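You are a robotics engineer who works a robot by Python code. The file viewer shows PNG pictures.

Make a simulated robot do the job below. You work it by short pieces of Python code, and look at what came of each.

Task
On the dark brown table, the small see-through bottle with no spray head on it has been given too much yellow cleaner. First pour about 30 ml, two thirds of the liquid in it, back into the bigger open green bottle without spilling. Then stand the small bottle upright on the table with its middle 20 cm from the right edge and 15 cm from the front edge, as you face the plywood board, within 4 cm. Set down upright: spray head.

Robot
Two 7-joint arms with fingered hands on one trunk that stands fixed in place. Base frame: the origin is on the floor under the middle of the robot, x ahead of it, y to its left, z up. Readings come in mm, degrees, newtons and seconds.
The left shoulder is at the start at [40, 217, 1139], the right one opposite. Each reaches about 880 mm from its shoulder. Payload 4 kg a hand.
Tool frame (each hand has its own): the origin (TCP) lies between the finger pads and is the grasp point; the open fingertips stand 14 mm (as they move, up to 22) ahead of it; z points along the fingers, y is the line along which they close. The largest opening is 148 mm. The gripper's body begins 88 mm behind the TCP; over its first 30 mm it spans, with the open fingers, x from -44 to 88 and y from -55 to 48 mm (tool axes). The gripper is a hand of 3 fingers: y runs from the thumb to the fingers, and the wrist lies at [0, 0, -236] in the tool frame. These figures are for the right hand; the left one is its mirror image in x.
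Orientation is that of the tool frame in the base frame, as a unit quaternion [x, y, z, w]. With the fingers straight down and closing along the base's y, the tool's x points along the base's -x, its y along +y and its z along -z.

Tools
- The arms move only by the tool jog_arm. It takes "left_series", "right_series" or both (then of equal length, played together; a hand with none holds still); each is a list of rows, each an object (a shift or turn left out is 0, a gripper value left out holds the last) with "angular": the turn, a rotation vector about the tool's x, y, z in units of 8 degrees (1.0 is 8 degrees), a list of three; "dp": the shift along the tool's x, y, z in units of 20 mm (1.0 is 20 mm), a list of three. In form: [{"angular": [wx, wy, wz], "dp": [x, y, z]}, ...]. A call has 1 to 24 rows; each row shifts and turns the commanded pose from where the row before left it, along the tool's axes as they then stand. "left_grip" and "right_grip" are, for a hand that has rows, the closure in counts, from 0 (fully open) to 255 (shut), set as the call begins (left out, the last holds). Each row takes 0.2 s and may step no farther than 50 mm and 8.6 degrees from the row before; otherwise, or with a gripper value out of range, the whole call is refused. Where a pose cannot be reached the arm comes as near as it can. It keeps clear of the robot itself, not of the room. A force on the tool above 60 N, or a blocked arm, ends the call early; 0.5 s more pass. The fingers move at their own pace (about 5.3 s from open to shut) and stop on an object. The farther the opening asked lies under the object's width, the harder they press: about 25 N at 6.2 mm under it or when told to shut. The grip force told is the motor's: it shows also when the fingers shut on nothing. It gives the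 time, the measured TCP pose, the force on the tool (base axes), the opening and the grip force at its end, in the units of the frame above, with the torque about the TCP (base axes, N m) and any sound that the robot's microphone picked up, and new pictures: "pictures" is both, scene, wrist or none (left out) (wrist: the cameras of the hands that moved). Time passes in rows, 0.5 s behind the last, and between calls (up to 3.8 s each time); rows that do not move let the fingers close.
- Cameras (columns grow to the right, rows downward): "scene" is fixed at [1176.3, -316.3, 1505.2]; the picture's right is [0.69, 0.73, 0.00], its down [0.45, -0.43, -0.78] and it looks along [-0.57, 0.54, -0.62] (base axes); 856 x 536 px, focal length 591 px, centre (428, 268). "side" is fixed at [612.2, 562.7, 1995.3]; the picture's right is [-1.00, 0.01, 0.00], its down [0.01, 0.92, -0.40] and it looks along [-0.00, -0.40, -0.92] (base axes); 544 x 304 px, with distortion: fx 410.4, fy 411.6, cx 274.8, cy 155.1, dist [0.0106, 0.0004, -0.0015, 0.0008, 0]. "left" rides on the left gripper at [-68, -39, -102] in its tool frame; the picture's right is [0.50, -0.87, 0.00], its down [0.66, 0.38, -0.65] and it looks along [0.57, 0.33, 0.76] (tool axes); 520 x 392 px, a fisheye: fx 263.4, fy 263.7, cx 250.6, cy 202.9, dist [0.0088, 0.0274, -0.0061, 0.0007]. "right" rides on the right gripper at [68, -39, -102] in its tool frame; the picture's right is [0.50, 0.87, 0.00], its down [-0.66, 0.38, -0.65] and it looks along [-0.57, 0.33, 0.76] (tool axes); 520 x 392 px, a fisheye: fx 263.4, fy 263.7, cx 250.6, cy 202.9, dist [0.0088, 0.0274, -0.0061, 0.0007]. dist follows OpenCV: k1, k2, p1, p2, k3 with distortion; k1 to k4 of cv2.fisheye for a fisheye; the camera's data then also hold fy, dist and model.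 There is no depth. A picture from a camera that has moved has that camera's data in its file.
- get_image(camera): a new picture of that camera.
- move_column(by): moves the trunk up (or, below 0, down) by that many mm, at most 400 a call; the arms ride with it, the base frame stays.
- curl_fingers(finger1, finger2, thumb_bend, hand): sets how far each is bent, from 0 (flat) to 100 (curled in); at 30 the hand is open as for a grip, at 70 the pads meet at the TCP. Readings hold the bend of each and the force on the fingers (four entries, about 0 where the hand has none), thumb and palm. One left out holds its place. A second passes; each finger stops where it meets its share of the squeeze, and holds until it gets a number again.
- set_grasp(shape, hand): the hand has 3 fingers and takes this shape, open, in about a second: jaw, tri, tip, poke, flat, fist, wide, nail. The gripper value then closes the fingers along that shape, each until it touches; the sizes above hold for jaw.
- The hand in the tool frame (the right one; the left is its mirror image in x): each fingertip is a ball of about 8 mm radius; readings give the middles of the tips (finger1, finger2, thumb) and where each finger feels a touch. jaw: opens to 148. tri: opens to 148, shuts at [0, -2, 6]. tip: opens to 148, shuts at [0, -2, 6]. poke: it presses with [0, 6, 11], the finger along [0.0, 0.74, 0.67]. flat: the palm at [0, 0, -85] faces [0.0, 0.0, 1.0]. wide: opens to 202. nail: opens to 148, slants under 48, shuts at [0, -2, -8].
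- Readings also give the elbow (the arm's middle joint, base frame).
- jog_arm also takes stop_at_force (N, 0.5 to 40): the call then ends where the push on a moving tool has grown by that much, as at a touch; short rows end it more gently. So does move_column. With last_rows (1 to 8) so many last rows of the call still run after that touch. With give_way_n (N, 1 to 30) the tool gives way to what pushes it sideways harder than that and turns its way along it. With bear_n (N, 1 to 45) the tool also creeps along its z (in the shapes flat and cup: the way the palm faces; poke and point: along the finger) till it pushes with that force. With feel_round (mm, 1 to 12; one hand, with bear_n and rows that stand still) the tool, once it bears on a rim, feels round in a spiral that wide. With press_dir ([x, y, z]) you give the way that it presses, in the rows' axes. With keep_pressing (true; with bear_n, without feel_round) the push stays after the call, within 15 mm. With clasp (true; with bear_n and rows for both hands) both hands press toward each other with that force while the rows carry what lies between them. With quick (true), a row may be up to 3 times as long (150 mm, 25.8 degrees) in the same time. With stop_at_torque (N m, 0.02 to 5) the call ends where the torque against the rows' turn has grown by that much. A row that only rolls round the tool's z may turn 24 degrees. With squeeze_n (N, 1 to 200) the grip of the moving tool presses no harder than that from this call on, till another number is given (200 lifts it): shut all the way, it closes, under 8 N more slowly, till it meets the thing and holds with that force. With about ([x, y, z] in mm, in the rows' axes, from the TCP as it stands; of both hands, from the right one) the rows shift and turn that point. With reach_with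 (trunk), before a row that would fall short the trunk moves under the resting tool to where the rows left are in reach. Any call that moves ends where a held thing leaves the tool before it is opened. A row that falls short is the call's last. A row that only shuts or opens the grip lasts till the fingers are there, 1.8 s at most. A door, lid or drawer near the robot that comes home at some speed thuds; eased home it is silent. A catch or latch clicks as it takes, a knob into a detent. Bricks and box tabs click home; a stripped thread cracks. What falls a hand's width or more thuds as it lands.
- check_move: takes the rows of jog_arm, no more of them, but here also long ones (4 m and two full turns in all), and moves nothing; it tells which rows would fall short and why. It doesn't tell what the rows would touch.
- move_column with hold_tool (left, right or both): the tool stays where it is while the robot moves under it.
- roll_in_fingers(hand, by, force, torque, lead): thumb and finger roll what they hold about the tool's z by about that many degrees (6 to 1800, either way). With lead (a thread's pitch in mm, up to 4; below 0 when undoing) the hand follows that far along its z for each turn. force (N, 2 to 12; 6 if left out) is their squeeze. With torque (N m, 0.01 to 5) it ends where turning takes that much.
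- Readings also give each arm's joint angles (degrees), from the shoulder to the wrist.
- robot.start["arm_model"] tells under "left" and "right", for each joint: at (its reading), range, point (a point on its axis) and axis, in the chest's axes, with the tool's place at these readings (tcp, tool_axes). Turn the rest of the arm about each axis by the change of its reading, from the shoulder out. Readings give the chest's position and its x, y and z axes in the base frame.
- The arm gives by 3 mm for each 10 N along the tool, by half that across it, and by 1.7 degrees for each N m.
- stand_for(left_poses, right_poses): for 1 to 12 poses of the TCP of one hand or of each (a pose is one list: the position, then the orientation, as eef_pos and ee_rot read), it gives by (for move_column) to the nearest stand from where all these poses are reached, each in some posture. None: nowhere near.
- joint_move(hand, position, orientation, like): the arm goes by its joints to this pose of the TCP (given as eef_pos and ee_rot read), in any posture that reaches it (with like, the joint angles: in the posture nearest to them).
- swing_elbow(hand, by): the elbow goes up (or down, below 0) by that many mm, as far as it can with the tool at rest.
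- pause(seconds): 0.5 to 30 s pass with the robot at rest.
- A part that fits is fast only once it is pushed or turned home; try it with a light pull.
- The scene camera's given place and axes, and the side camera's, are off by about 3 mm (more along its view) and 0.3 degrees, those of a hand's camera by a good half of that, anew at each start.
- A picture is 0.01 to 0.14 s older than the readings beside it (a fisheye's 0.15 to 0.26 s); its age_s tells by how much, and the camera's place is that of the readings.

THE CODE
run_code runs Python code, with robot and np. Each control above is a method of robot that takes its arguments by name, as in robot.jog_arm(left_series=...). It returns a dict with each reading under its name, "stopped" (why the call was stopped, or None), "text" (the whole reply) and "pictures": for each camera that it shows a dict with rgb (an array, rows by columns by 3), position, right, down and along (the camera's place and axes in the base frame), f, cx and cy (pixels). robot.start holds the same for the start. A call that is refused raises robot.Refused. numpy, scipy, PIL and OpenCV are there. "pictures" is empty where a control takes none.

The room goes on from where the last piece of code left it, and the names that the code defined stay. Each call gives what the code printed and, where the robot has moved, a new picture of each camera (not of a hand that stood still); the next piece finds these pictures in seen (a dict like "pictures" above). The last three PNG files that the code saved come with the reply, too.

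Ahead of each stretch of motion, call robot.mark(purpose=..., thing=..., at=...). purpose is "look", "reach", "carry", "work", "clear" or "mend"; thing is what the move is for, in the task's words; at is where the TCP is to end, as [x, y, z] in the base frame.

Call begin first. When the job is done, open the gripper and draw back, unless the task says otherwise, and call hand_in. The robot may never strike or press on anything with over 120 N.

Request:
begin()

```text
The code runs in /workdir/runs/start0.
clock: 0.0
left_eef_pos: [495.8, 423.7, 1140.6]
left_ee_rot: [0.0, 1.0, -0.001, 0.0]
left_force: [-0.3, -0.2, 0.4]
left_torque: [-0.02, -0.03, -0.01]
left_gripper_width: 148.0
left_gripper_force: 0.0
left_shape: jaw
left_bend: [30.0, 30.0, 30.0]
left_finger forces: [0.1, 0.0, 0.1, 0.0, 0.0, 0.0]
left_fingertips: [[-71.4, 40.3, 5.5], [71.1, 40.9, 6.0], [0.1, -82.0, 5.5]]
left_joint angles: [128.6, 52.7, -108.6, 74.7, -124.0, 138.3, -121.4]
left_elbow: [236.7, 489.8, 1283.6]
right_eef_pos: [449.4, -45.3, 1197.2]
right_ee_rot: [-0.001, 1.0, 0.0, 0.0]
right_force: [0.1, 0.2, -0.2]
right_torque: [0.0, 0.0, 0.02]
right_gripper_width: 148.1
right_gripper_force: 0.0
right_shape: jaw
right_bend: [30.0, 30.0, 30.0]
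right_finger forces: [0.1, 0.0, 0.1, 0.0, 0.0, 0.0]
right_fingertips: [[70.5, 40.7, 5.7], [-71.4, 41.2, 7.0], [-0.1, -82.4, 5.6]]
right_joint angles: [124.2, 16.0, -86.8, 82.0, -108.2, 134.2, 111.6]
right_elbow: [335.6, -287.9, 1342.6]
trunk travel left (down, up): [-310.0, 196.0]
chest position: [5.7, 1.4, 1138.5]
chest axes: [[1.0, 0.0004, -0.0044], [-0.0004, 1.0, -0.0015], [0.0044, 0.0015, 1.0]]
at 0 s; pictures: scene, right, left, side
```

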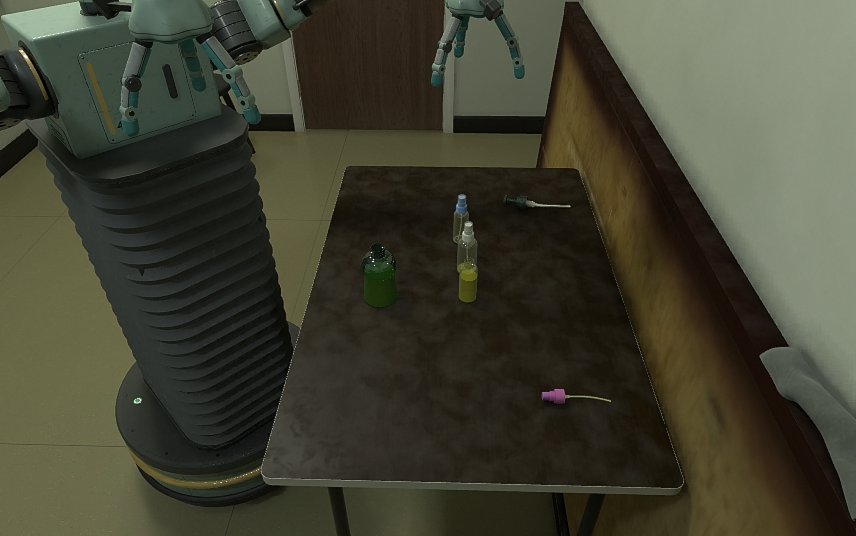

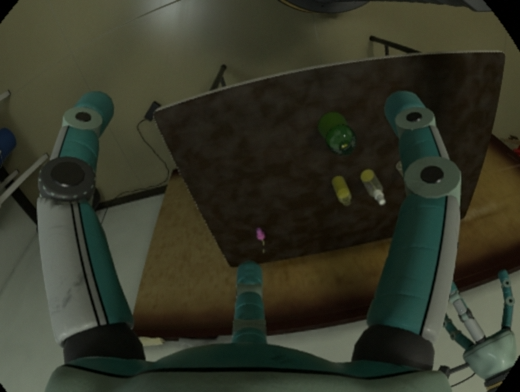

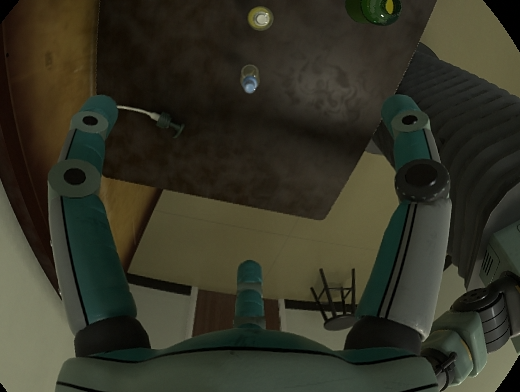

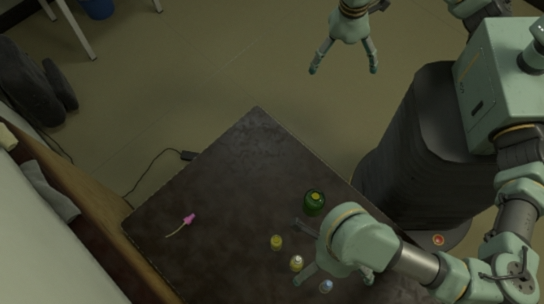

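```python
import numpy as np, cv2, json
from PIL import Image
S=robot.start
print(S.keys())
for k,v in S['pictures'].items():
    print(k,{a:(b if a!='rgb' else b.shape) for a,b in v.items()})
print(json.dumps(S['arm_model'],default=lambda o:np.array(o).tolist()))
def crop(p,box,s,name,gain=1.0):
    im=p['rgb'] if isinstance(p,dict) else p
    x0,y0,x1,y1=box
    c=im[y0:y1,x0:x1].astype(np.float32)
    c=255*np.clip(c/255*gain,0,1)**0.8
    c=cv2.resize(c,None,fx=s,fy=s,interpolation=cv2.INTER_CUBIC)
    Image.fromarray(np.clip(c,0,255).astype(np.uint8)).save(name)
P=S['pictures']
crop(P['scene'],(345,180,505,320),7,'a.png',1.4)
crop(P['side'],(240,170,360,304),7,'b.png',1.4)
crop(P['right'],(300,100,420,220),8,'c.png',1.6)
```

```text
dict_keys(['stopped', 'text', 'clock', 'left_eef_pos', 'left_ee_rot', 'left_force', 'left_torque', 'left_gripper_width', 'left_gripper_force', 'left_shape', 'left_bend', 'left_finger forces', 'left_fingertips', 'left_joint angles', 'left_elbow', 'right_eef_pos', 'right_ee_rot', 'right_force', 'right_torque', 'right_gripper_width', 'right_gripper_force', 'right_shape', 'right_bend', 'right_finger forces', 'right_fingertips', 'right_joint angles', 'right_elbow', 'trunk travel left (down, up)', 'chest position', 'chest axes', 'pictures', 'arm_model'])
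scene {'position': array([1176.3, -316.3, 1505.2]), 'right': array([0.6866, 0.7271, 0.    ]), 'down': array([ 0.4534, -0.4282, -0.7817]), 'along': array([-0.5683,  0.5367, -0.6237]), 'f': 590.6, 'cx': 428.0, 'cy': 268.0, 'age_s': 0.047, 'rgb': (536, 856, 3)}
right {'position': array([ 382.7,  -84.8, 1297.4]), 'right': array([-5.008e-01,  8.656e-01, -8.000e-04]), 'down': array([0.6551, 0.3798, 0.6531]), 'along': array([ 0.5656,  0.3265, -0.7572]), 'f': 263.4, 'cx': 250.6, 'cy': 202.9, 'fy': 263.7, 'dist': array([ 0.0088,  0.0274, -0.0061,  0.0007]), 'model': 'fisheye', 'age_s': 0.185, 'rgb': (392, 520, 3)}
left {'position': array([ 563.2,  384.3, 1242.4]), 'right': array([-0.4996, -0.8662,  0.0021]), 'down': array([-0.6553,  0.3796,  0.6531]), 'along': array([-0.5665,  0.3249, -0.7573]), 'f': 263.4, 'cx': 250.6, 'cy': 202.9, 'fy': 263.7, 'dist': array([ 0.0088,  0.0274, -0.0061,  0.0007]), 'model': 'fisheye', 'age_s': 0.203, 'rgb': (392, 520, 3)}
side {'position': array([ 612.2,  562.7, 1995.3]), 'right': array([-0.9999,  0.0115,  0.    ]), 'down': array([ 0.0106,  0.916 , -0.4009]), 'along': array([-0.0046, -0.4009, -0.9161]), 'f': 410.4, 'cx': 274.8, 'cy': 155.1, 'fy': 411.6, 'dist': array([ 0.0106,  0.0004, -0.0015,  0.0008,  0.    ]), 'model': 'radial', 'age_s': 0.016, 'rgb': (304, 544, 3)}
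{"left": {"at": [128.56, 52.7, -108.56, 74.73, -124.02, 138.31, -121.45], "range": [[-66.0, 170.0], [-23.0, 147.0], [-147.0, 147.0], [2.0, 144.0], [-164.0, 164.0], [-164.0, 164.0], [-172.0, 172.0]], "point": [[35.0, 144.7, 1.2], [35.0, 214.9, 1.3], [86.8, 302.0, 43.0], [231.1, 487.9, 147.1], [317.1, 484.9, 184.5], [484.1, 419.7, 244.2], [484.5, 419.8, 189.2]], "axis": [[0.0, -1.0, -0.0015], [-0.6267, -0.0012, 0.7793], [-0.4722, -0.795, -0.3809], [0.3968, 0.1942, -0.8971], [-0.8837, 0.3451, -0.3162], [-0.4561, 0.7376, 0.4979], [-0.008, -0.0019, 1.0]], "slides": [false, false, false, false, false, false, false], "tcp": [486.0, 420.1, 8.6], "tool_axes": [[-1.0, -0.0004, -0.008], [-0.0004, 1.0, 0.0019], [0.008, 0.0019, -1.0]]}, "right": {"at": [124.17, 16.01, -86.76, 81.97, -108.21, 134.23, 111.57], "range": [[-66.0, 170.0], [-23.0, 147.0], [-147.0, 147.0], [2.0, 144.0], [-164.0, 164.0], [-164.0, 164.0], [-172.0, 172.0]], "point": [[35.0, -148.1, 0.8], [35.0, -218.2, 0.7], [121.9, -248.5, 60.2], [330.5, -290.4, 205.1], [380.3, -221.6, 245.1], [437.7, -49.5, 297.5], [438.1, -49.4, 242.5]], "axis": [[0.0, -1.0, -0.0015], [0.5653, 0.0012, -0.8249], [0.7929, -0.2765, 0.543], [-0.5772, -0.0555, 0.8147], [0.304, 0.9113, 0.2775], [-0.3151, 0.8064, -0.5005], [0.0076, 0.0026, -1.0]], "slides": [false, false, false, false, false, false, false], "tcp": [439.5, -48.9, 61.8], "tool_axes": [[-1.0, -0.0007, -0.0076], [-0.0007, 1.0, 0.0026], [0.0076, 0.0026, -1.0]]}}
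at 0 s; pictures: a.png, b.png, c.png
```

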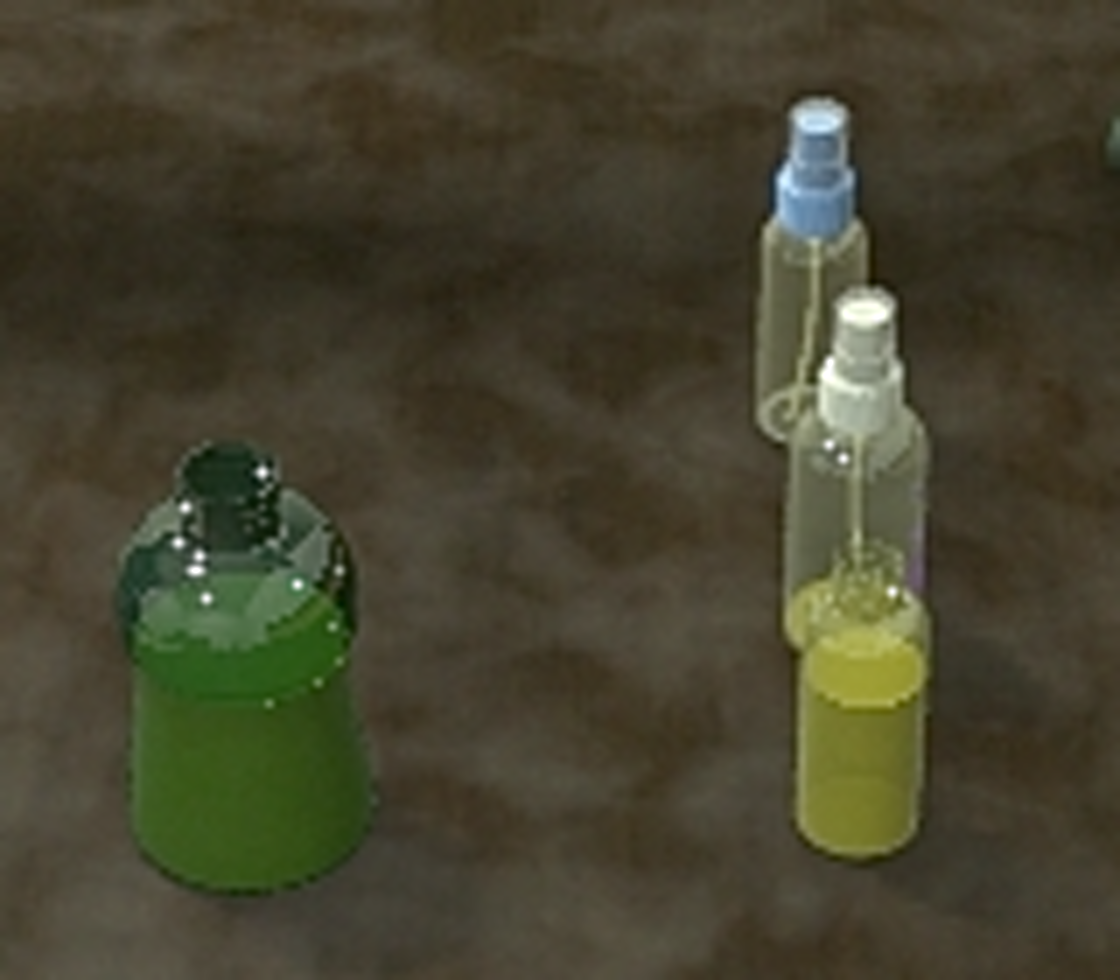

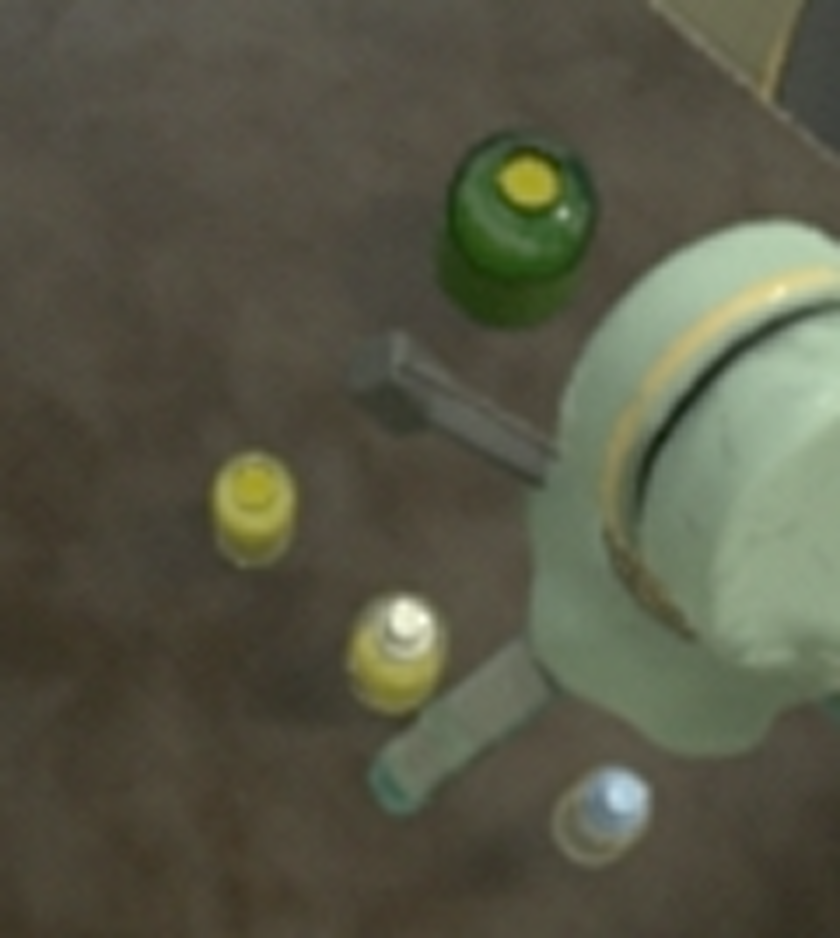

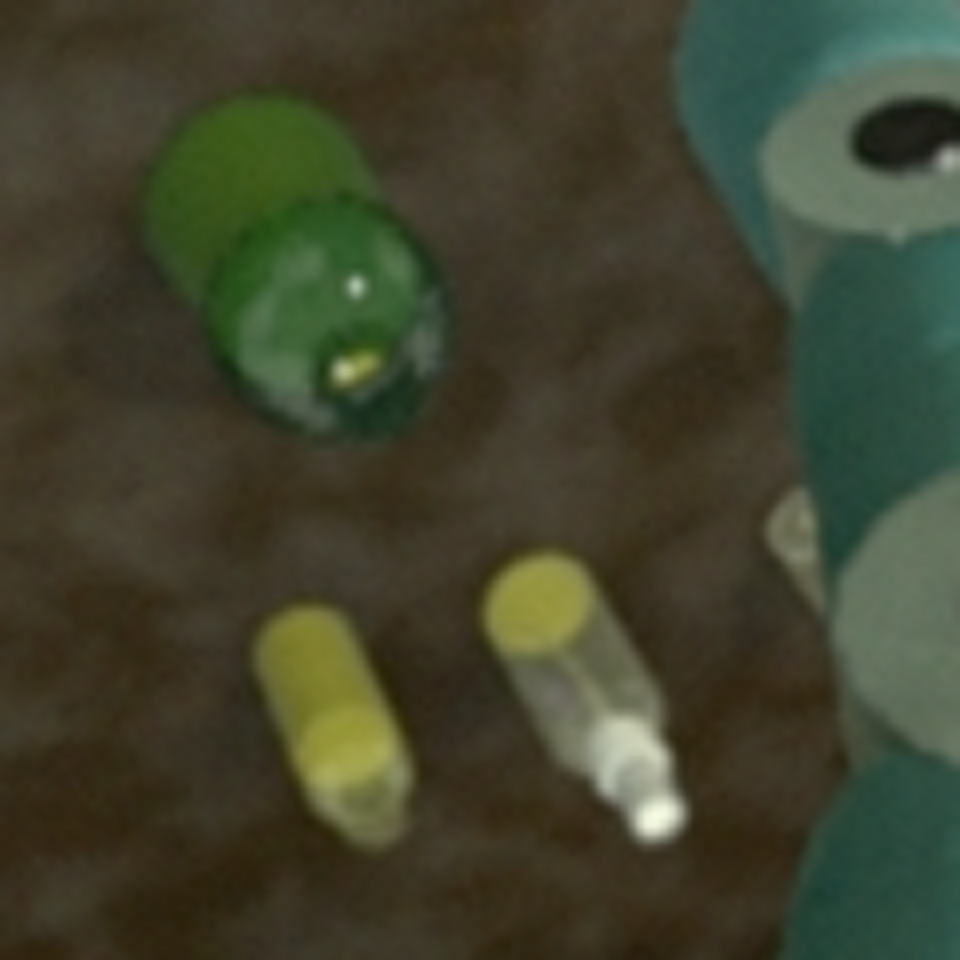

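```python
from scipy.spatial.transform import Rotation as Rot
from scipy.optimize import least_squares
np.set_printoptions(precision=2,suppress=True,linewidth=150)
def camR(p):
    R=np.array([p['right'],p['down'],p['along']],float)
    u,s,vt=np.linalg.svd(R); return u@vt
def proj(p,X):
    X=np.atleast_2d(np.array(X,float)); c=(X-p['position'])@camR(p).T
    fy=p.get('fy',p['f']); m=p.get('model')
    if m=='fisheye':
        r=np.hypot(c[:,0],c[:,1]); th=np.arctan2(r,c[:,2]); k=p['dist']
        td=th*(1+k[0]*th**2+k[1]*th**4+k[2]*th**6+k[3]*th**8)
        x=c[:,0]/np.maximum(r,1e-9)*td; y=c[:,1]/np.maximum(r,1e-9)*td
    else:
        x=c[:,0]/c[:,2]; y=c[:,1]/c[:,2]
        if m=='radial':
            k1,k2,p1,p2,k3=p['dist']; r2=x*x+y*y; g=1+k1*r2+k2*r2**2+k3*r2**3
            x,y=x*g+2*p1*x*y+p2*(r2+2*x*x), y*g+p1*(r2+2*y*y)+2*p2*x*y
    return np.c_[p['f']*x+p['cx'],fy*y+p['cy']]
def ray(p,uv):
    fy=p.get('fy',p['f']); m=p.get('model')
    x=(uv[0]-p['cx'])/p['f']; y=(uv[1]-p['cy'])/fy
    if m=='fisheye':
        td=np.hypot(x,y); th=td; k=p['dist']
        for i in range(30): th=td/(1+k[0]*th**2+k[1]*th**4+k[2]*th**6+k[3]*th**8)
        d=np.array([x/td*np.sin(th),y/td*np.sin(th),np.cos(th)])
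    else:
        if m=='radial':
            K=np.eye(3); x,y=cv2.undistortPoints(np.array([[[x,y]]]),K,np.array(p['dist']))[0,0]
        d=np.array([x,y,1.])
    d=camR(p).T@d; return d/np.linalg.norm(d)
def tri(obs):
    A=np.zeros((3,3));b=np.zeros(3)
    for p,uv in obs:
        d=ray(p,uv);M=np.eye(3)-np.outer(d,d);A+=M;b+=M@p['position']
    X=np.linalg.solve(A,b)
    return X,[ (proj(p,X)[0]-uv).round(1) for p,uv in obs]
def onz(p,uv,z):
    d=ray(p,uv);return p['position']+d*(z-p['position'][2])/d[2]
def getim(cam):
    r=robot.get_image(camera=cam); return r['pictures'][cam]
def avg(cam,n=8):
    L=[getim(cam) for i in range(n)]
    p=dict(L[-1]); p['rgb']=np.mean([l['rgb'].astype(np.float32) for l in L],0); return p
r=robot.get_image(camera='scene'); print(r.keys(), r['text'])
A0={c:avg(c) for c in ['scene','side','left','right']}
crop(A0['scene'],(240,150,700,510),3,'a.png',1.4)
crop(A0['left'],(220,0,420,110),6,'b.png',1.4)
crop(A0['side'],(100,90,460,304),4,'c.png',1.6)
```

```text
dict_keys(['stopped', 'text', 'taken', 'pictures']) taken
at 0 s; pictures: a.png, b.png, c.png
```

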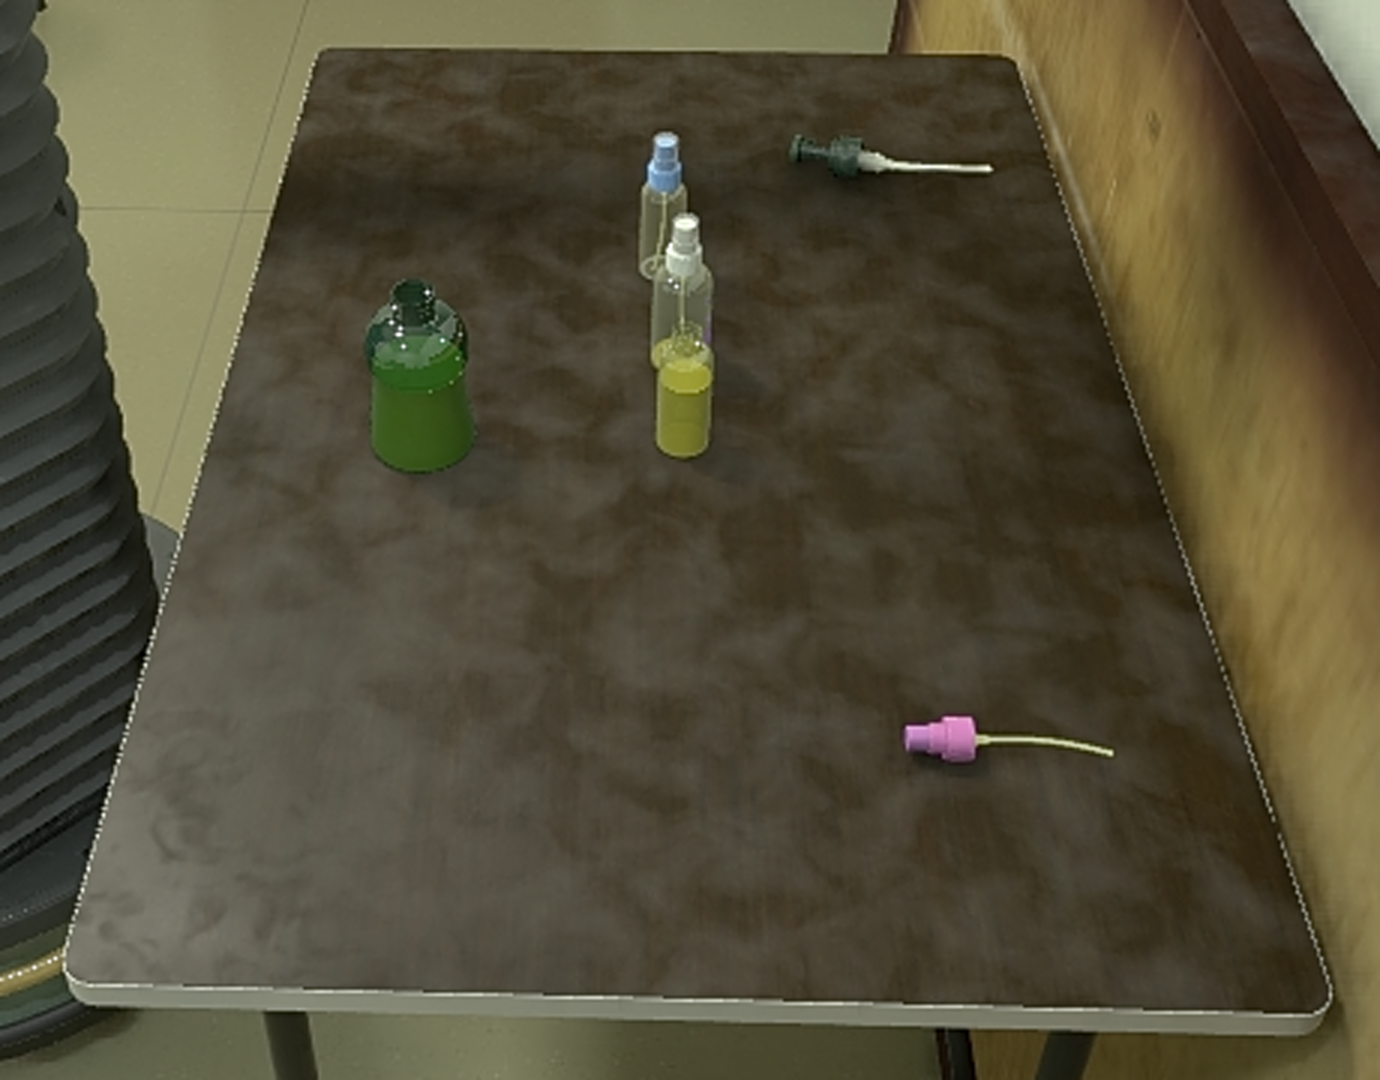

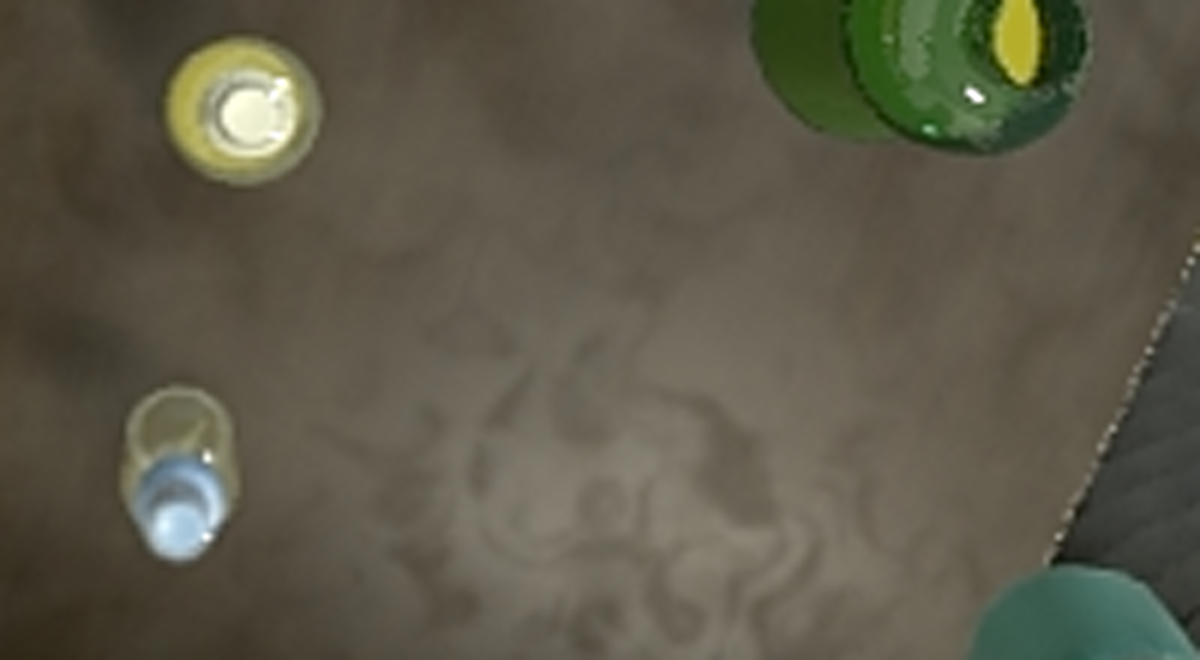

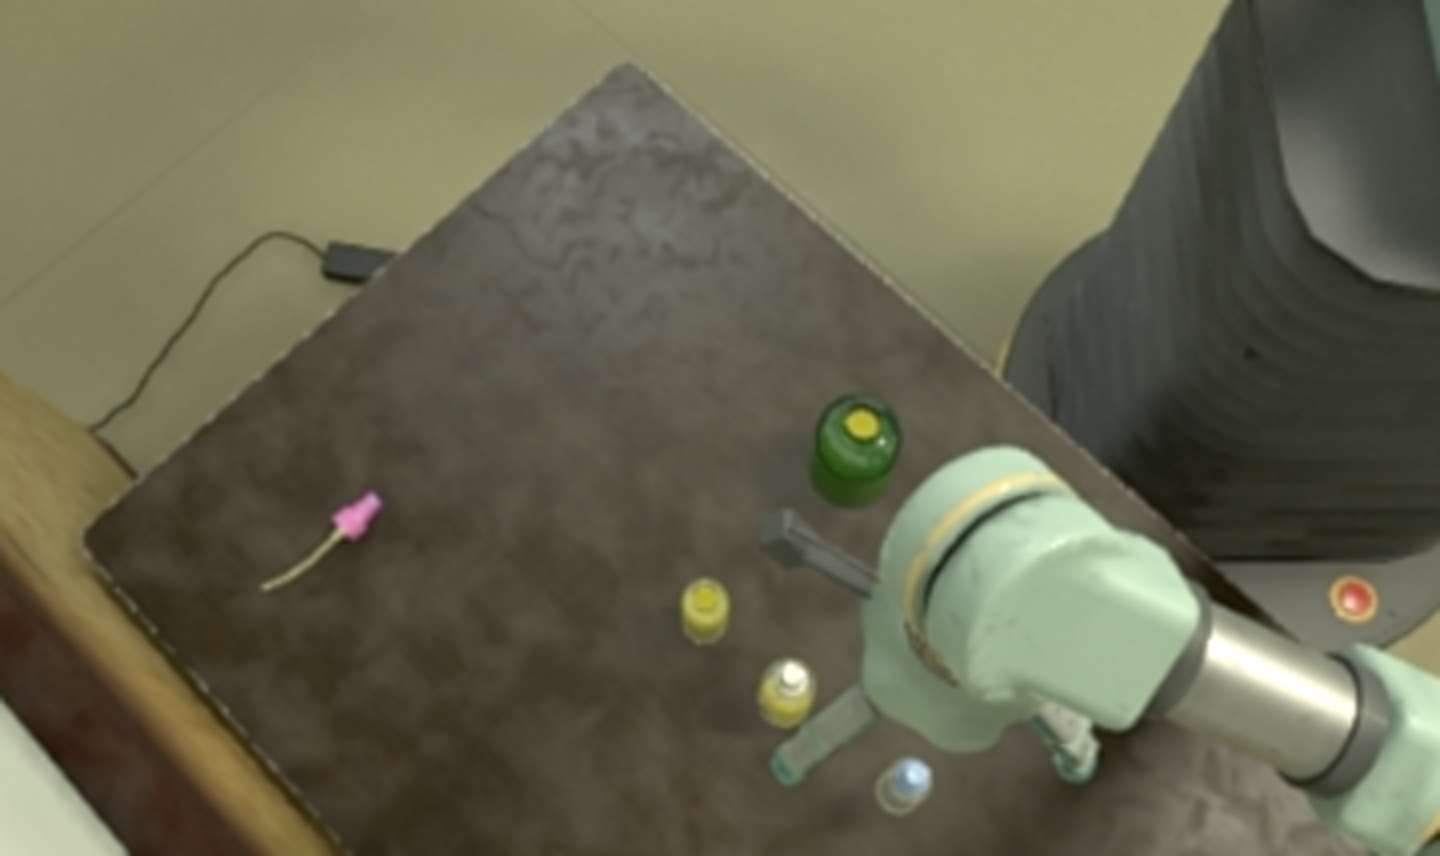

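```python
sc,sd,lf,rt=A0['scene'],A0['side'],A0['left'],A0['right']
def U(x0,y0,s): return lambda u,v: np.array([x0+u/s,y0+v/s])
a=U(345,180,7); b=U(240,170,7); c=U(300,100,8); l=U(220,0,6); a3=U(240,150,3); b4=U(100,90,4)
pts={'white top':[(sc,a(866,310)),(sd,b(407,620)),(rt,c(657,817)),(lf,l(255,116))],
'blue top':[(sc,a(820,117)),(sd,b(622,797)),(lf,l(178,527))],
'green mouth':[(sc,a(228,472)),(sd,b(529,181)),(rt,c(360,385)),(lf,l(1032,38))],
'small mouth':[(sc,a(868,568)),(sd,b(254,486)),(rt,c(372,812))],
'small bottom':[(sc,a(858,815)),(sd,b(253,530)),(rt,c(303,652))],
'small liq':[(sc,a(864,667)),(rt,c(346,745))],
'green bottom':[(sc,a(252,810)),(sd,b(508,262)),(rt,c(255,200))],
'pink':[(sc,a3(958,739)),(sd,b4(351,523))],
'pink tube end':[(sc,a3(1113,753)),(sd,b4(262,588))],
'corner FR':[(sc,a3(58,982)),(sd,b4(628,57))],
'corner BR':[(sc,a3(1340,1014)),(sd,b4(77,540))],
}
for k,o in pts.items(): print(k,*tri(o))
```

```text
white top [549.14 374.92 865.03] [array([-3. ,  1.8]), array([-0.8,  0.4]), array([1.6, 1.3]), array([-0.9, -0.6])]
blue top [471.14 440.49 867.64] [array([-1.7, -0. ]), array([-1.1, -0. ]), array([-1.5,  1. ])]
green mouth [492.83 198.05 866.71] [array([-2.5,  3.3]), array([-0.7,  0.1]), array([3.7, 2.2]), array([ 1.1, -0.1])]
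small mouth [607.6  316.61 839.16] [array([-2.8,  2.3]), array([-0.8,  0.3]), array([1.9, 1.6])]
small bottom [608.45 317.31 754.85] [array([-2.6,  1.7]), array([-1. ,  0.2]), array([1.7, 1.1])]
small liq [609.03 318.1  805.35] [array([-1.9,  2.5]), array([1.5, 1.7])]
green bottom [492.52 198.91 754.06] [array([-2.4,  1.7]), array([-0.8, -0. ]), array([2.3, 1.2])]
pink [878.08 243.14 768.53] [array([-2.9, -0.5]), array([-1.4,  0.8])]
pink tube end [940.22 292.21 771.15] [array([-2.8, -0.4]), array([-1.3,  0.6])]
corner FR [ 668.76 -170.8   753.81] [array([-3. , -0.8]), array([-0.8,  0.9])]
corner BR [1090.91  250.34  755.79] [array([-4.2, -0.7]), array([-1.8,  0.6])]
at 0 s; pictures: none, as the robot has not moved
```

```python
crop(A0['scene'],(415,0,540,100),9,'a.png',1.3)
crop(A0['scene'],(105,0,275,150),7,'b.png',1.3)
crop(A0['left'],(0,0,520,392),2.5,'c.png',1.4)
```

```text
at 0 s; pictures: a.png, b.png, c.png
```

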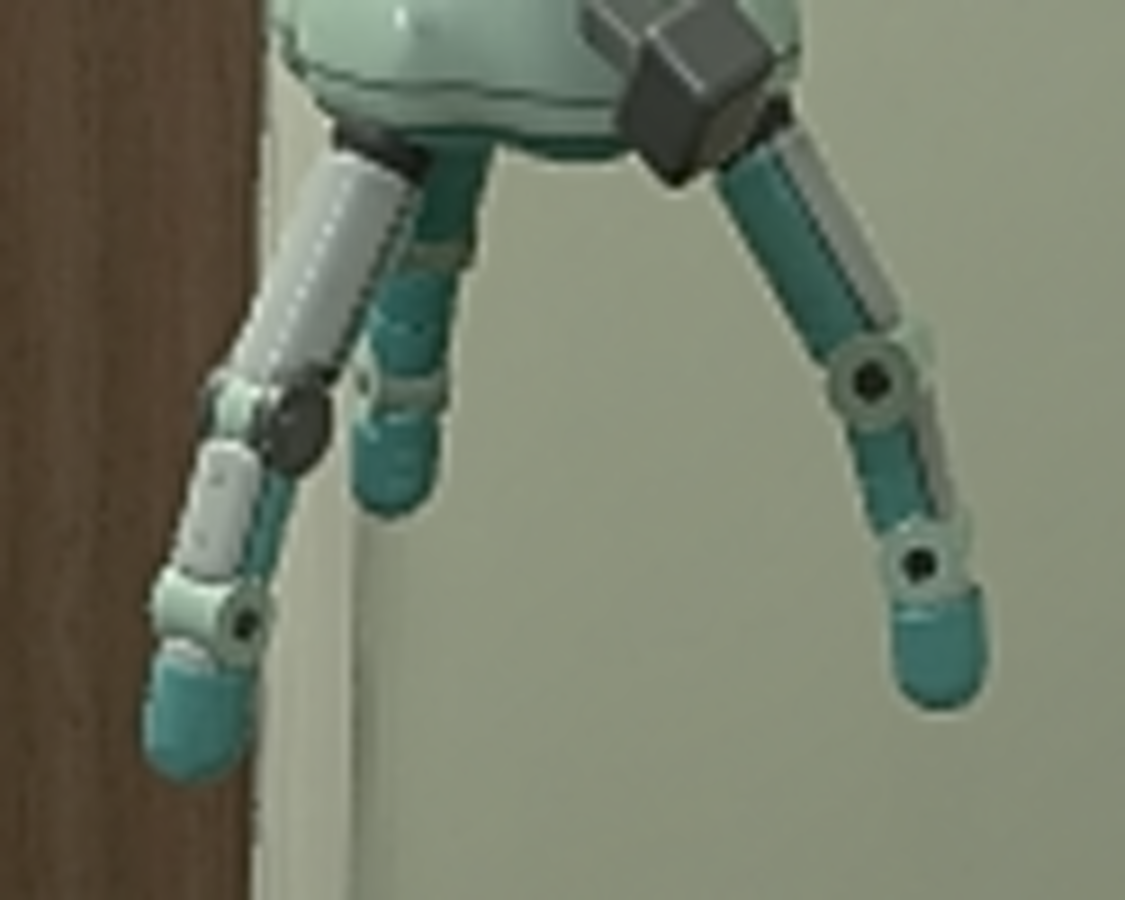

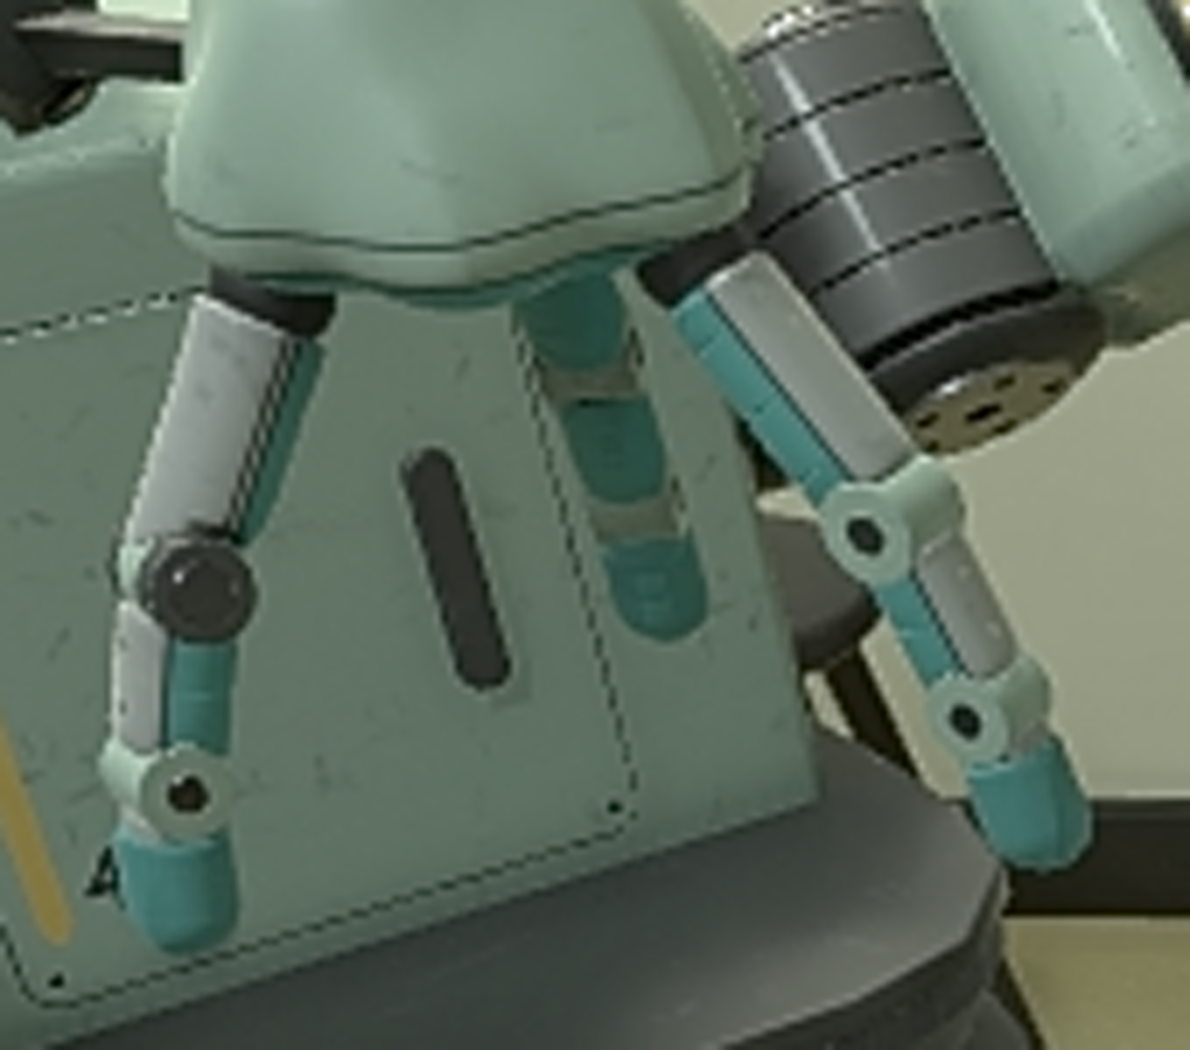

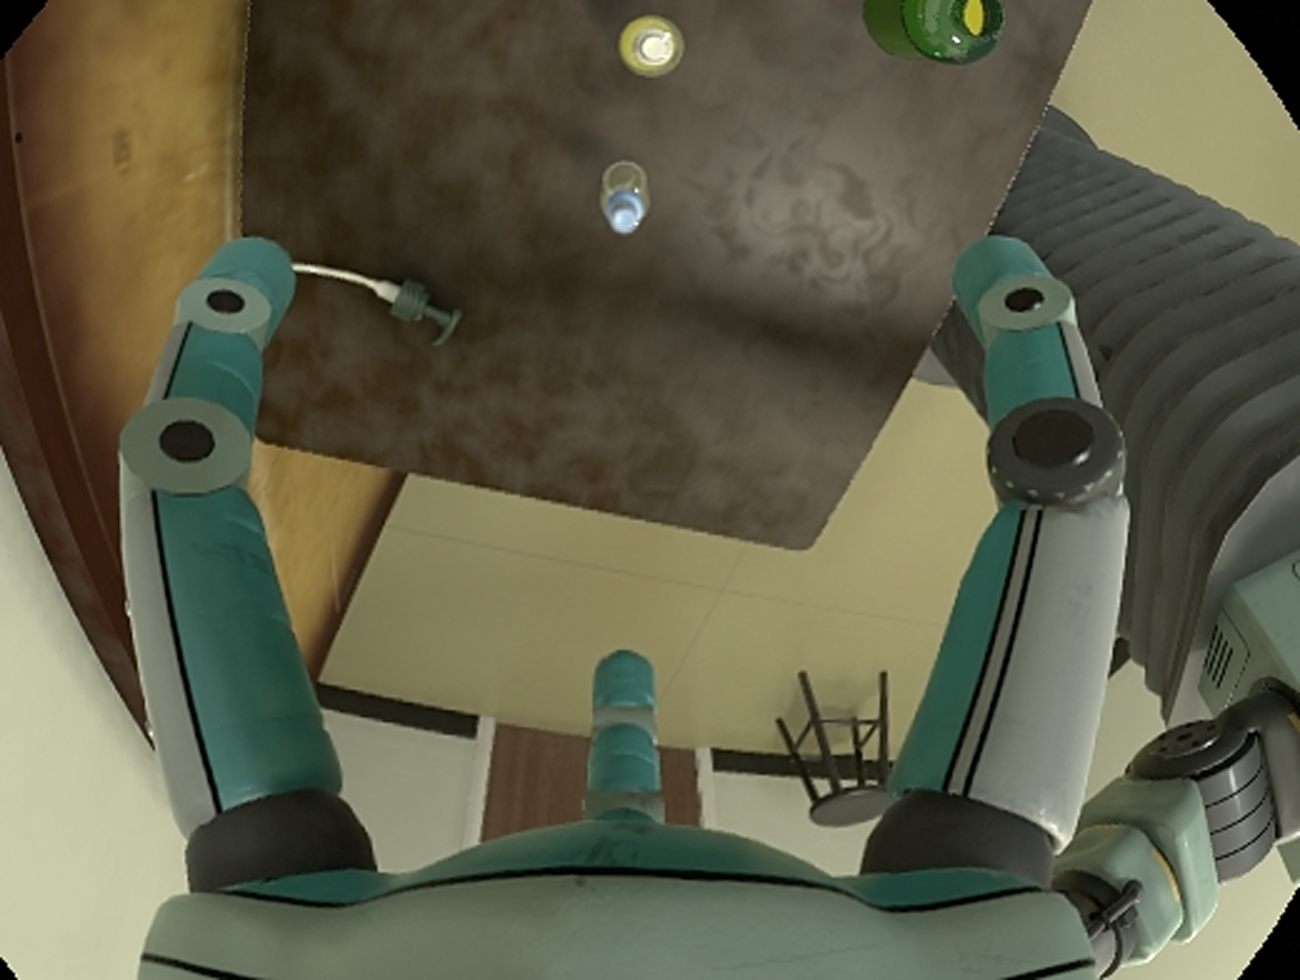

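```python
def pose(r,h): return np.array(r[h+'_eef_pos'],float),Rot.from_quat(r[h+'_ee_rot']).as_matrix()
def overlay(p,box,s,name,polys=(),dots=(),gain=1.4):
    x0,y0,x1,y1=box
    c=p['rgb'][y0:y1,x0:x1].astype(np.float32); c=255*np.clip(c/255*gain,0,1)**0.8
    c=np.ascontiguousarray(np.clip(cv2.resize(c,None,fx=s,fy=s,interpolation=cv2.INTER_CUBIC),0,255).astype(np.uint8))
    for X in polys:
        uv=(proj(p,X)-[x0,y0])*s
        for q in uv:
            if abs(q).max()<1e4: cv2.circle(c,(int(q[0]),int(q[1])),1,(255,0,0),-1)
    for X in dots:
        q=(proj(p,X)[0]-[x0,y0])*s
        if abs(q).max()<1e4: cv2.drawMarker(c,(int(q[0]),int(q[1])),(255,0,255),cv2.MARKER_CROSS,14,1)
    Image.fromarray(c).save(name); return c
tipsL=np.array([[-71,41,6],[71,41,6],[0,-82,6.]]); tipsR=tipsL*[-1,1,1]
pL,RL=pose(S,'left');pR,RR=pose(S,'right')
TL=pL+tipsL@RL.T; TR=pR+tipsR@RR.T
print(TL,TR)
overlay(sd,(295,30,395,90),10,'a.png',dots=TR)
overlay(sd,(280,240,390,304),10,'b.png',dots=TL)
e=U(415,0,9);f=U(105,0,7)
for X,uv in zip(list(TL)+list(TR),[e(940,663),e(394,476),e(196,732),f(660,593),f(1037,815),f(180,893)]): print(proj(sc,X)[0]-uv)
overlay(lf,(0,60,520,330),2.5,'c.png',dots=TL);
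```

```text
[[ 566.8   464.69 1134.52]
 [ 424.8   464.69 1134.52]
 [ 495.8   341.69 1134.76]] [[ 378.32   -4.44 1191.2 ]
 [ 520.32   -4.16 1191.2 ]
 [ 449.56 -127.3  1191.2 ]]
[-2.95  4.11]
[-2.36  3.84]
[-1.99  3.72]
[-3.52  2.56]
[-4.41  2.63]
[-3.34  3.22]
at 0 s; pictures: a.png, b.png, c.png
```

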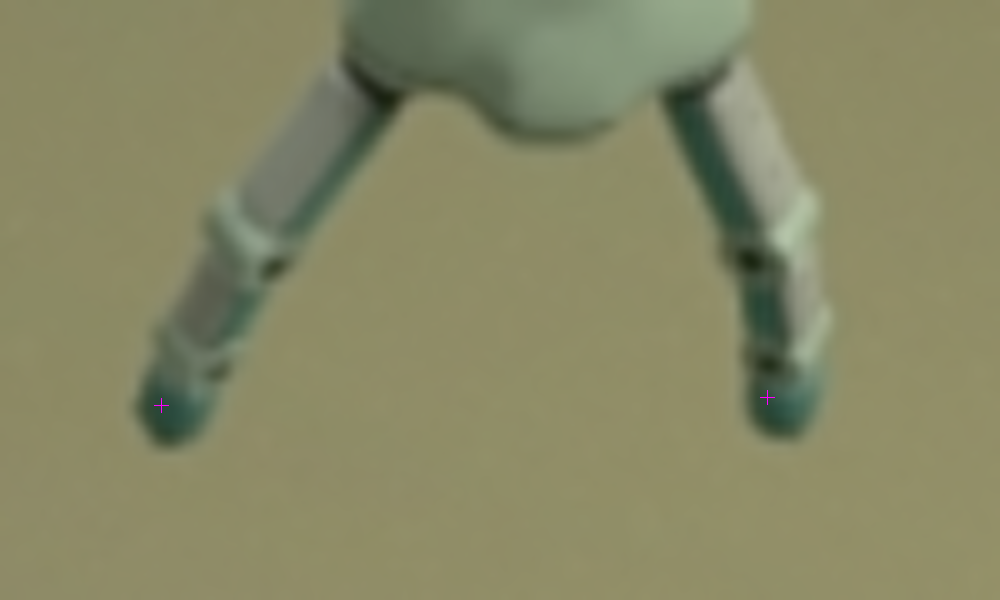

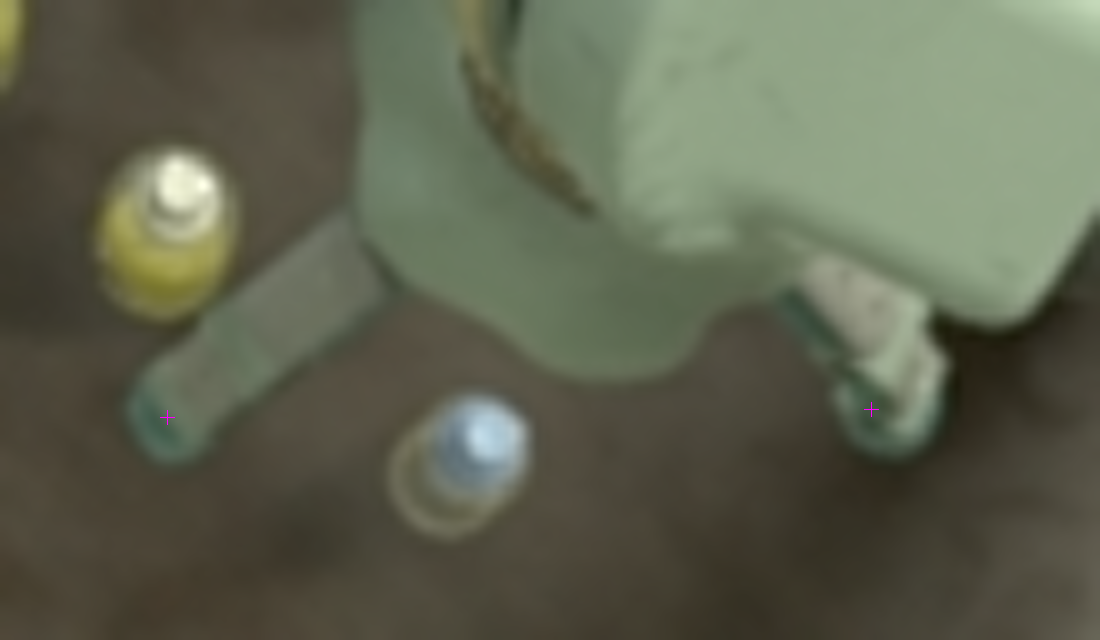

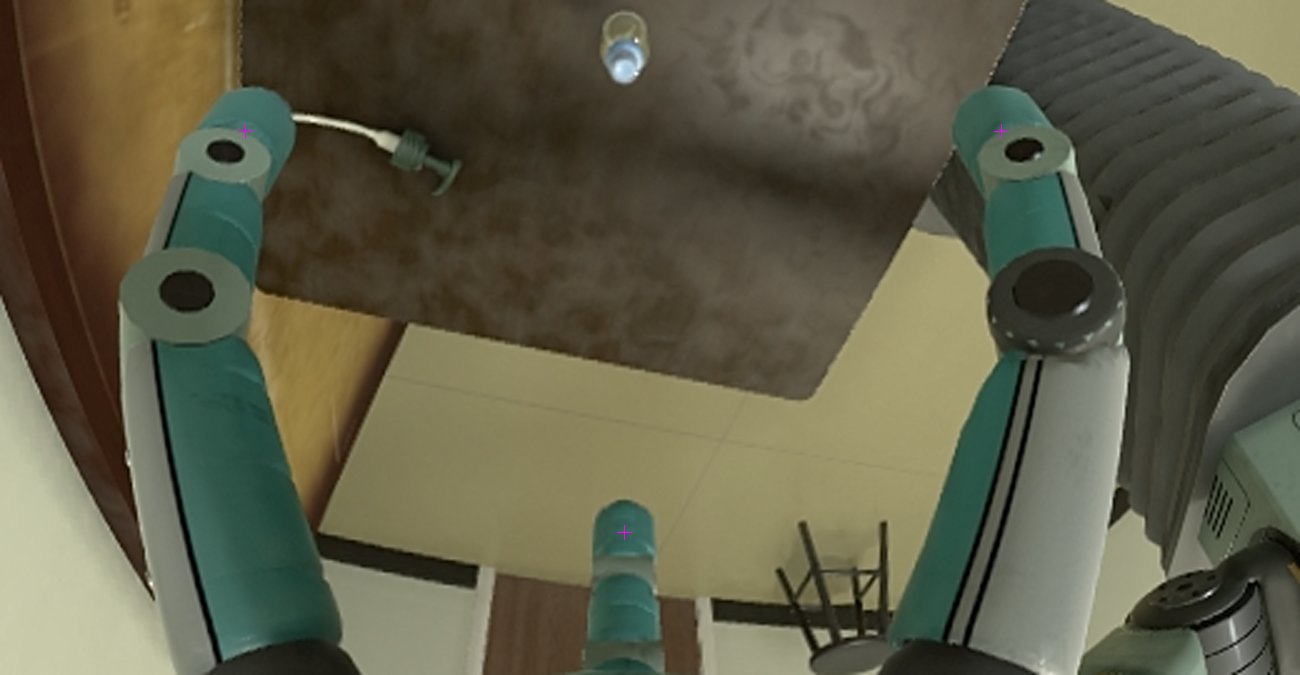

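```python
CN=['scene','side','left','right']
for k in CN: A0[k]['name']=k
def corr(p,x):
    q=dict(p);R=camR(p); q['position']=p['position']+R.T@x[:3]
    R2=Rot.from_rotvec(np.radians(x[3:6])).as_matrix()@R
    q['right'],q['down'],q['along']=R2; return q
g=U(295,30,10);h=U(280,240,10);m=U(0,60,2.5)
known=[(sc,X,uv,0.6) for X,uv in zip(list(TL)+list(TR),[e(940,663),e(394,476),e(196,732),f(660,593),f(1037,815),f(180,893)])]
known+=[(sd,TR[1],g(172,413),0.5),(sd,TR[0],g(782,404),0.5),(sd,TL[0],h(170,425),0.6),(sd,TL[1],h(888,418),0.7)]
known+=[(lf,TL[0],m(252,128),1.5),(lf,TL[1],m(624,530),1.2),(lf,TL[2],m(997,128),1.5)]
free={k:[(p,uv,0.5) for p,uv in o] for k,o in pts.items()}
def BA(known,free):
    names=list(free); X0=np.concatenate([tri([(p,uv) for p,uv,s in free[k]])[0] for k in names])
    def res(x):
        C={n:x[6*i:6*i+6] for i,n in enumerate(CN)}; r=[]
        for n in CN:
            s=np.array([3,3,5,.3,.3,.3])*(1 if n in('scene','side') else 0.6); r+=list(C[n]/s)
        for p,X,uv,s in known: r+=list((proj(corr(p,C[p['name']]),X)[0]-uv)/s)
        for j,k in enumerate(names):
            for p,uv,s in free[k]: r+=list((proj(corr(p,C[p['name']]),x[24+3*j:27+3*j])[0]-uv)/s)
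        return np.array(r)
    o=least_squares(res,np.r_[np.zeros(24),X0],loss='soft_l1',f_scale=1.5)
    C={n:o.x[6*i:6*i+6] for i,n in enumerate(CN)}
    sdv=np.sqrt(np.diag(np.linalg.inv(o.jac.T@o.jac)))
    Xs={k:o.x[24+3*j:27+3*j] for j,k in enumerate(names)}
    for n in CN: print(n,C[n])
    for j,k in enumerate(names): print(k,Xs[k],sdv[24+3*j:27+3*j],[(proj(corr(p,C[p['name']]),Xs[k])[0]-uv).round(1).tolist() for p,uv,s in free[k]])
    print([(proj(corr(p,C[p['name']]),X)[0]-uv).round(1).tolist() for p,X,uv,s in known])
    return C,Xs
C,Xs=BA(known,free)
def cc(p): return corr(p,C[p['name']])
def circ(c,r,ax=(0,0,1),n=60):
    ax=np.array(ax,float);ax/=np.linalg.norm(ax);u=np.cross(ax,[1,0.3,0.1]);u/=np.linalg.norm(u);v=np.cross(ax,u)
    t=np.linspace(0,2*np.pi,n,endpoint=False)[:,None];return np.array(c)+r*(np.cos(t)*u+np.sin(t)*v)
crop(sc,(355,235,405,315),14,'a.png',1.8)
crop(sc,(445,250,490,310),18,'b.png',1.4)
crop(rt,(322,168,362,214),22,'c.png',1.8)
```

```text
scene [-2.97  1.94 -0.09  0.22  0.17 -0.22]
side [ 0.65 -1.65 -0.95  0.03  0.2   0.13]
left [-0.23  1.31 -1.93 -0.14 -0.05 -0.03]
right [ 1.98  0.94 -0.47  0.01 -0.08 -0.06]
white top [549.06 373.44 862.55] [0.92 0.89 1.48] [[-0.4, -0.3], [0.1, 0.3], [-0.2, -0.2], [-0.2, -0.2]]
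blue top [469.8  438.61 859.61] [1.09 0.98 1.77] [[-0.0, 0.0], [-0.1, -0.0], [0.0, 0.1]]
green mouth [493.   195.9  864.21] [0.98 0.96 1.89] [[0.0, 1.8], [0.2, 0.0], [1.1, 0.5], [0.4, 0.0]]
small mouth [607.62 314.97 837.02] [1.12 1.17 1.55] [[-0.1, 0.1], [0.1, 0.1], [0.0, 0.2]]
small bottom [608.54 315.52 752.07] [1.23 1.28 1.84] [[0.1, -0.2], [-0.1, -0.0], [-0.2, -0.3]]
small liq [607.42 315.93 803.29] [1.33 1.64 1.92] [[0.0, -0.0], [-0.0, -0.0]]
green bottom [492.65 196.69 751.92] [1.27 1.16 1.85] [[0.2, -0.0], [0.1, -0.2], [-0.0, -0.1]]
pink [879.62 239.38 761.9 ] [1.36 1.55 2.22] [[-0.1, -0.0], [-0.2, 0.1]]
pink tube end [941.63 288.83 763.95] [1.34 1.66 2.27] [[0.1, 0.0], [0.1, -0.1]]
corner FR [ 671.09 -176.1   751.61] [1.83 1.07 2.61] [[-0.1, -0.0], [-0.1, 0.1]]
corner BR [1093.6   247.51  748.48] [1.44 1.84 2.64] [[-0.1, -0.0], [-0.3, 0.1]]
[[-0.0, 0.0], [0.3, 0.0], [0.9, -0.0], [-0.3, -0.3], [-0.8, -0.6], [0.6, 0.5], [0.3, -0.2], [-0.2, 0.0], [0.6, -0.3], [-0.9, -0.1], [-0.2, 0.8], [0.1, -0.6], [-0.3, 0.5]]
at 0 s; pictures: a.png, b.png, c.png
```

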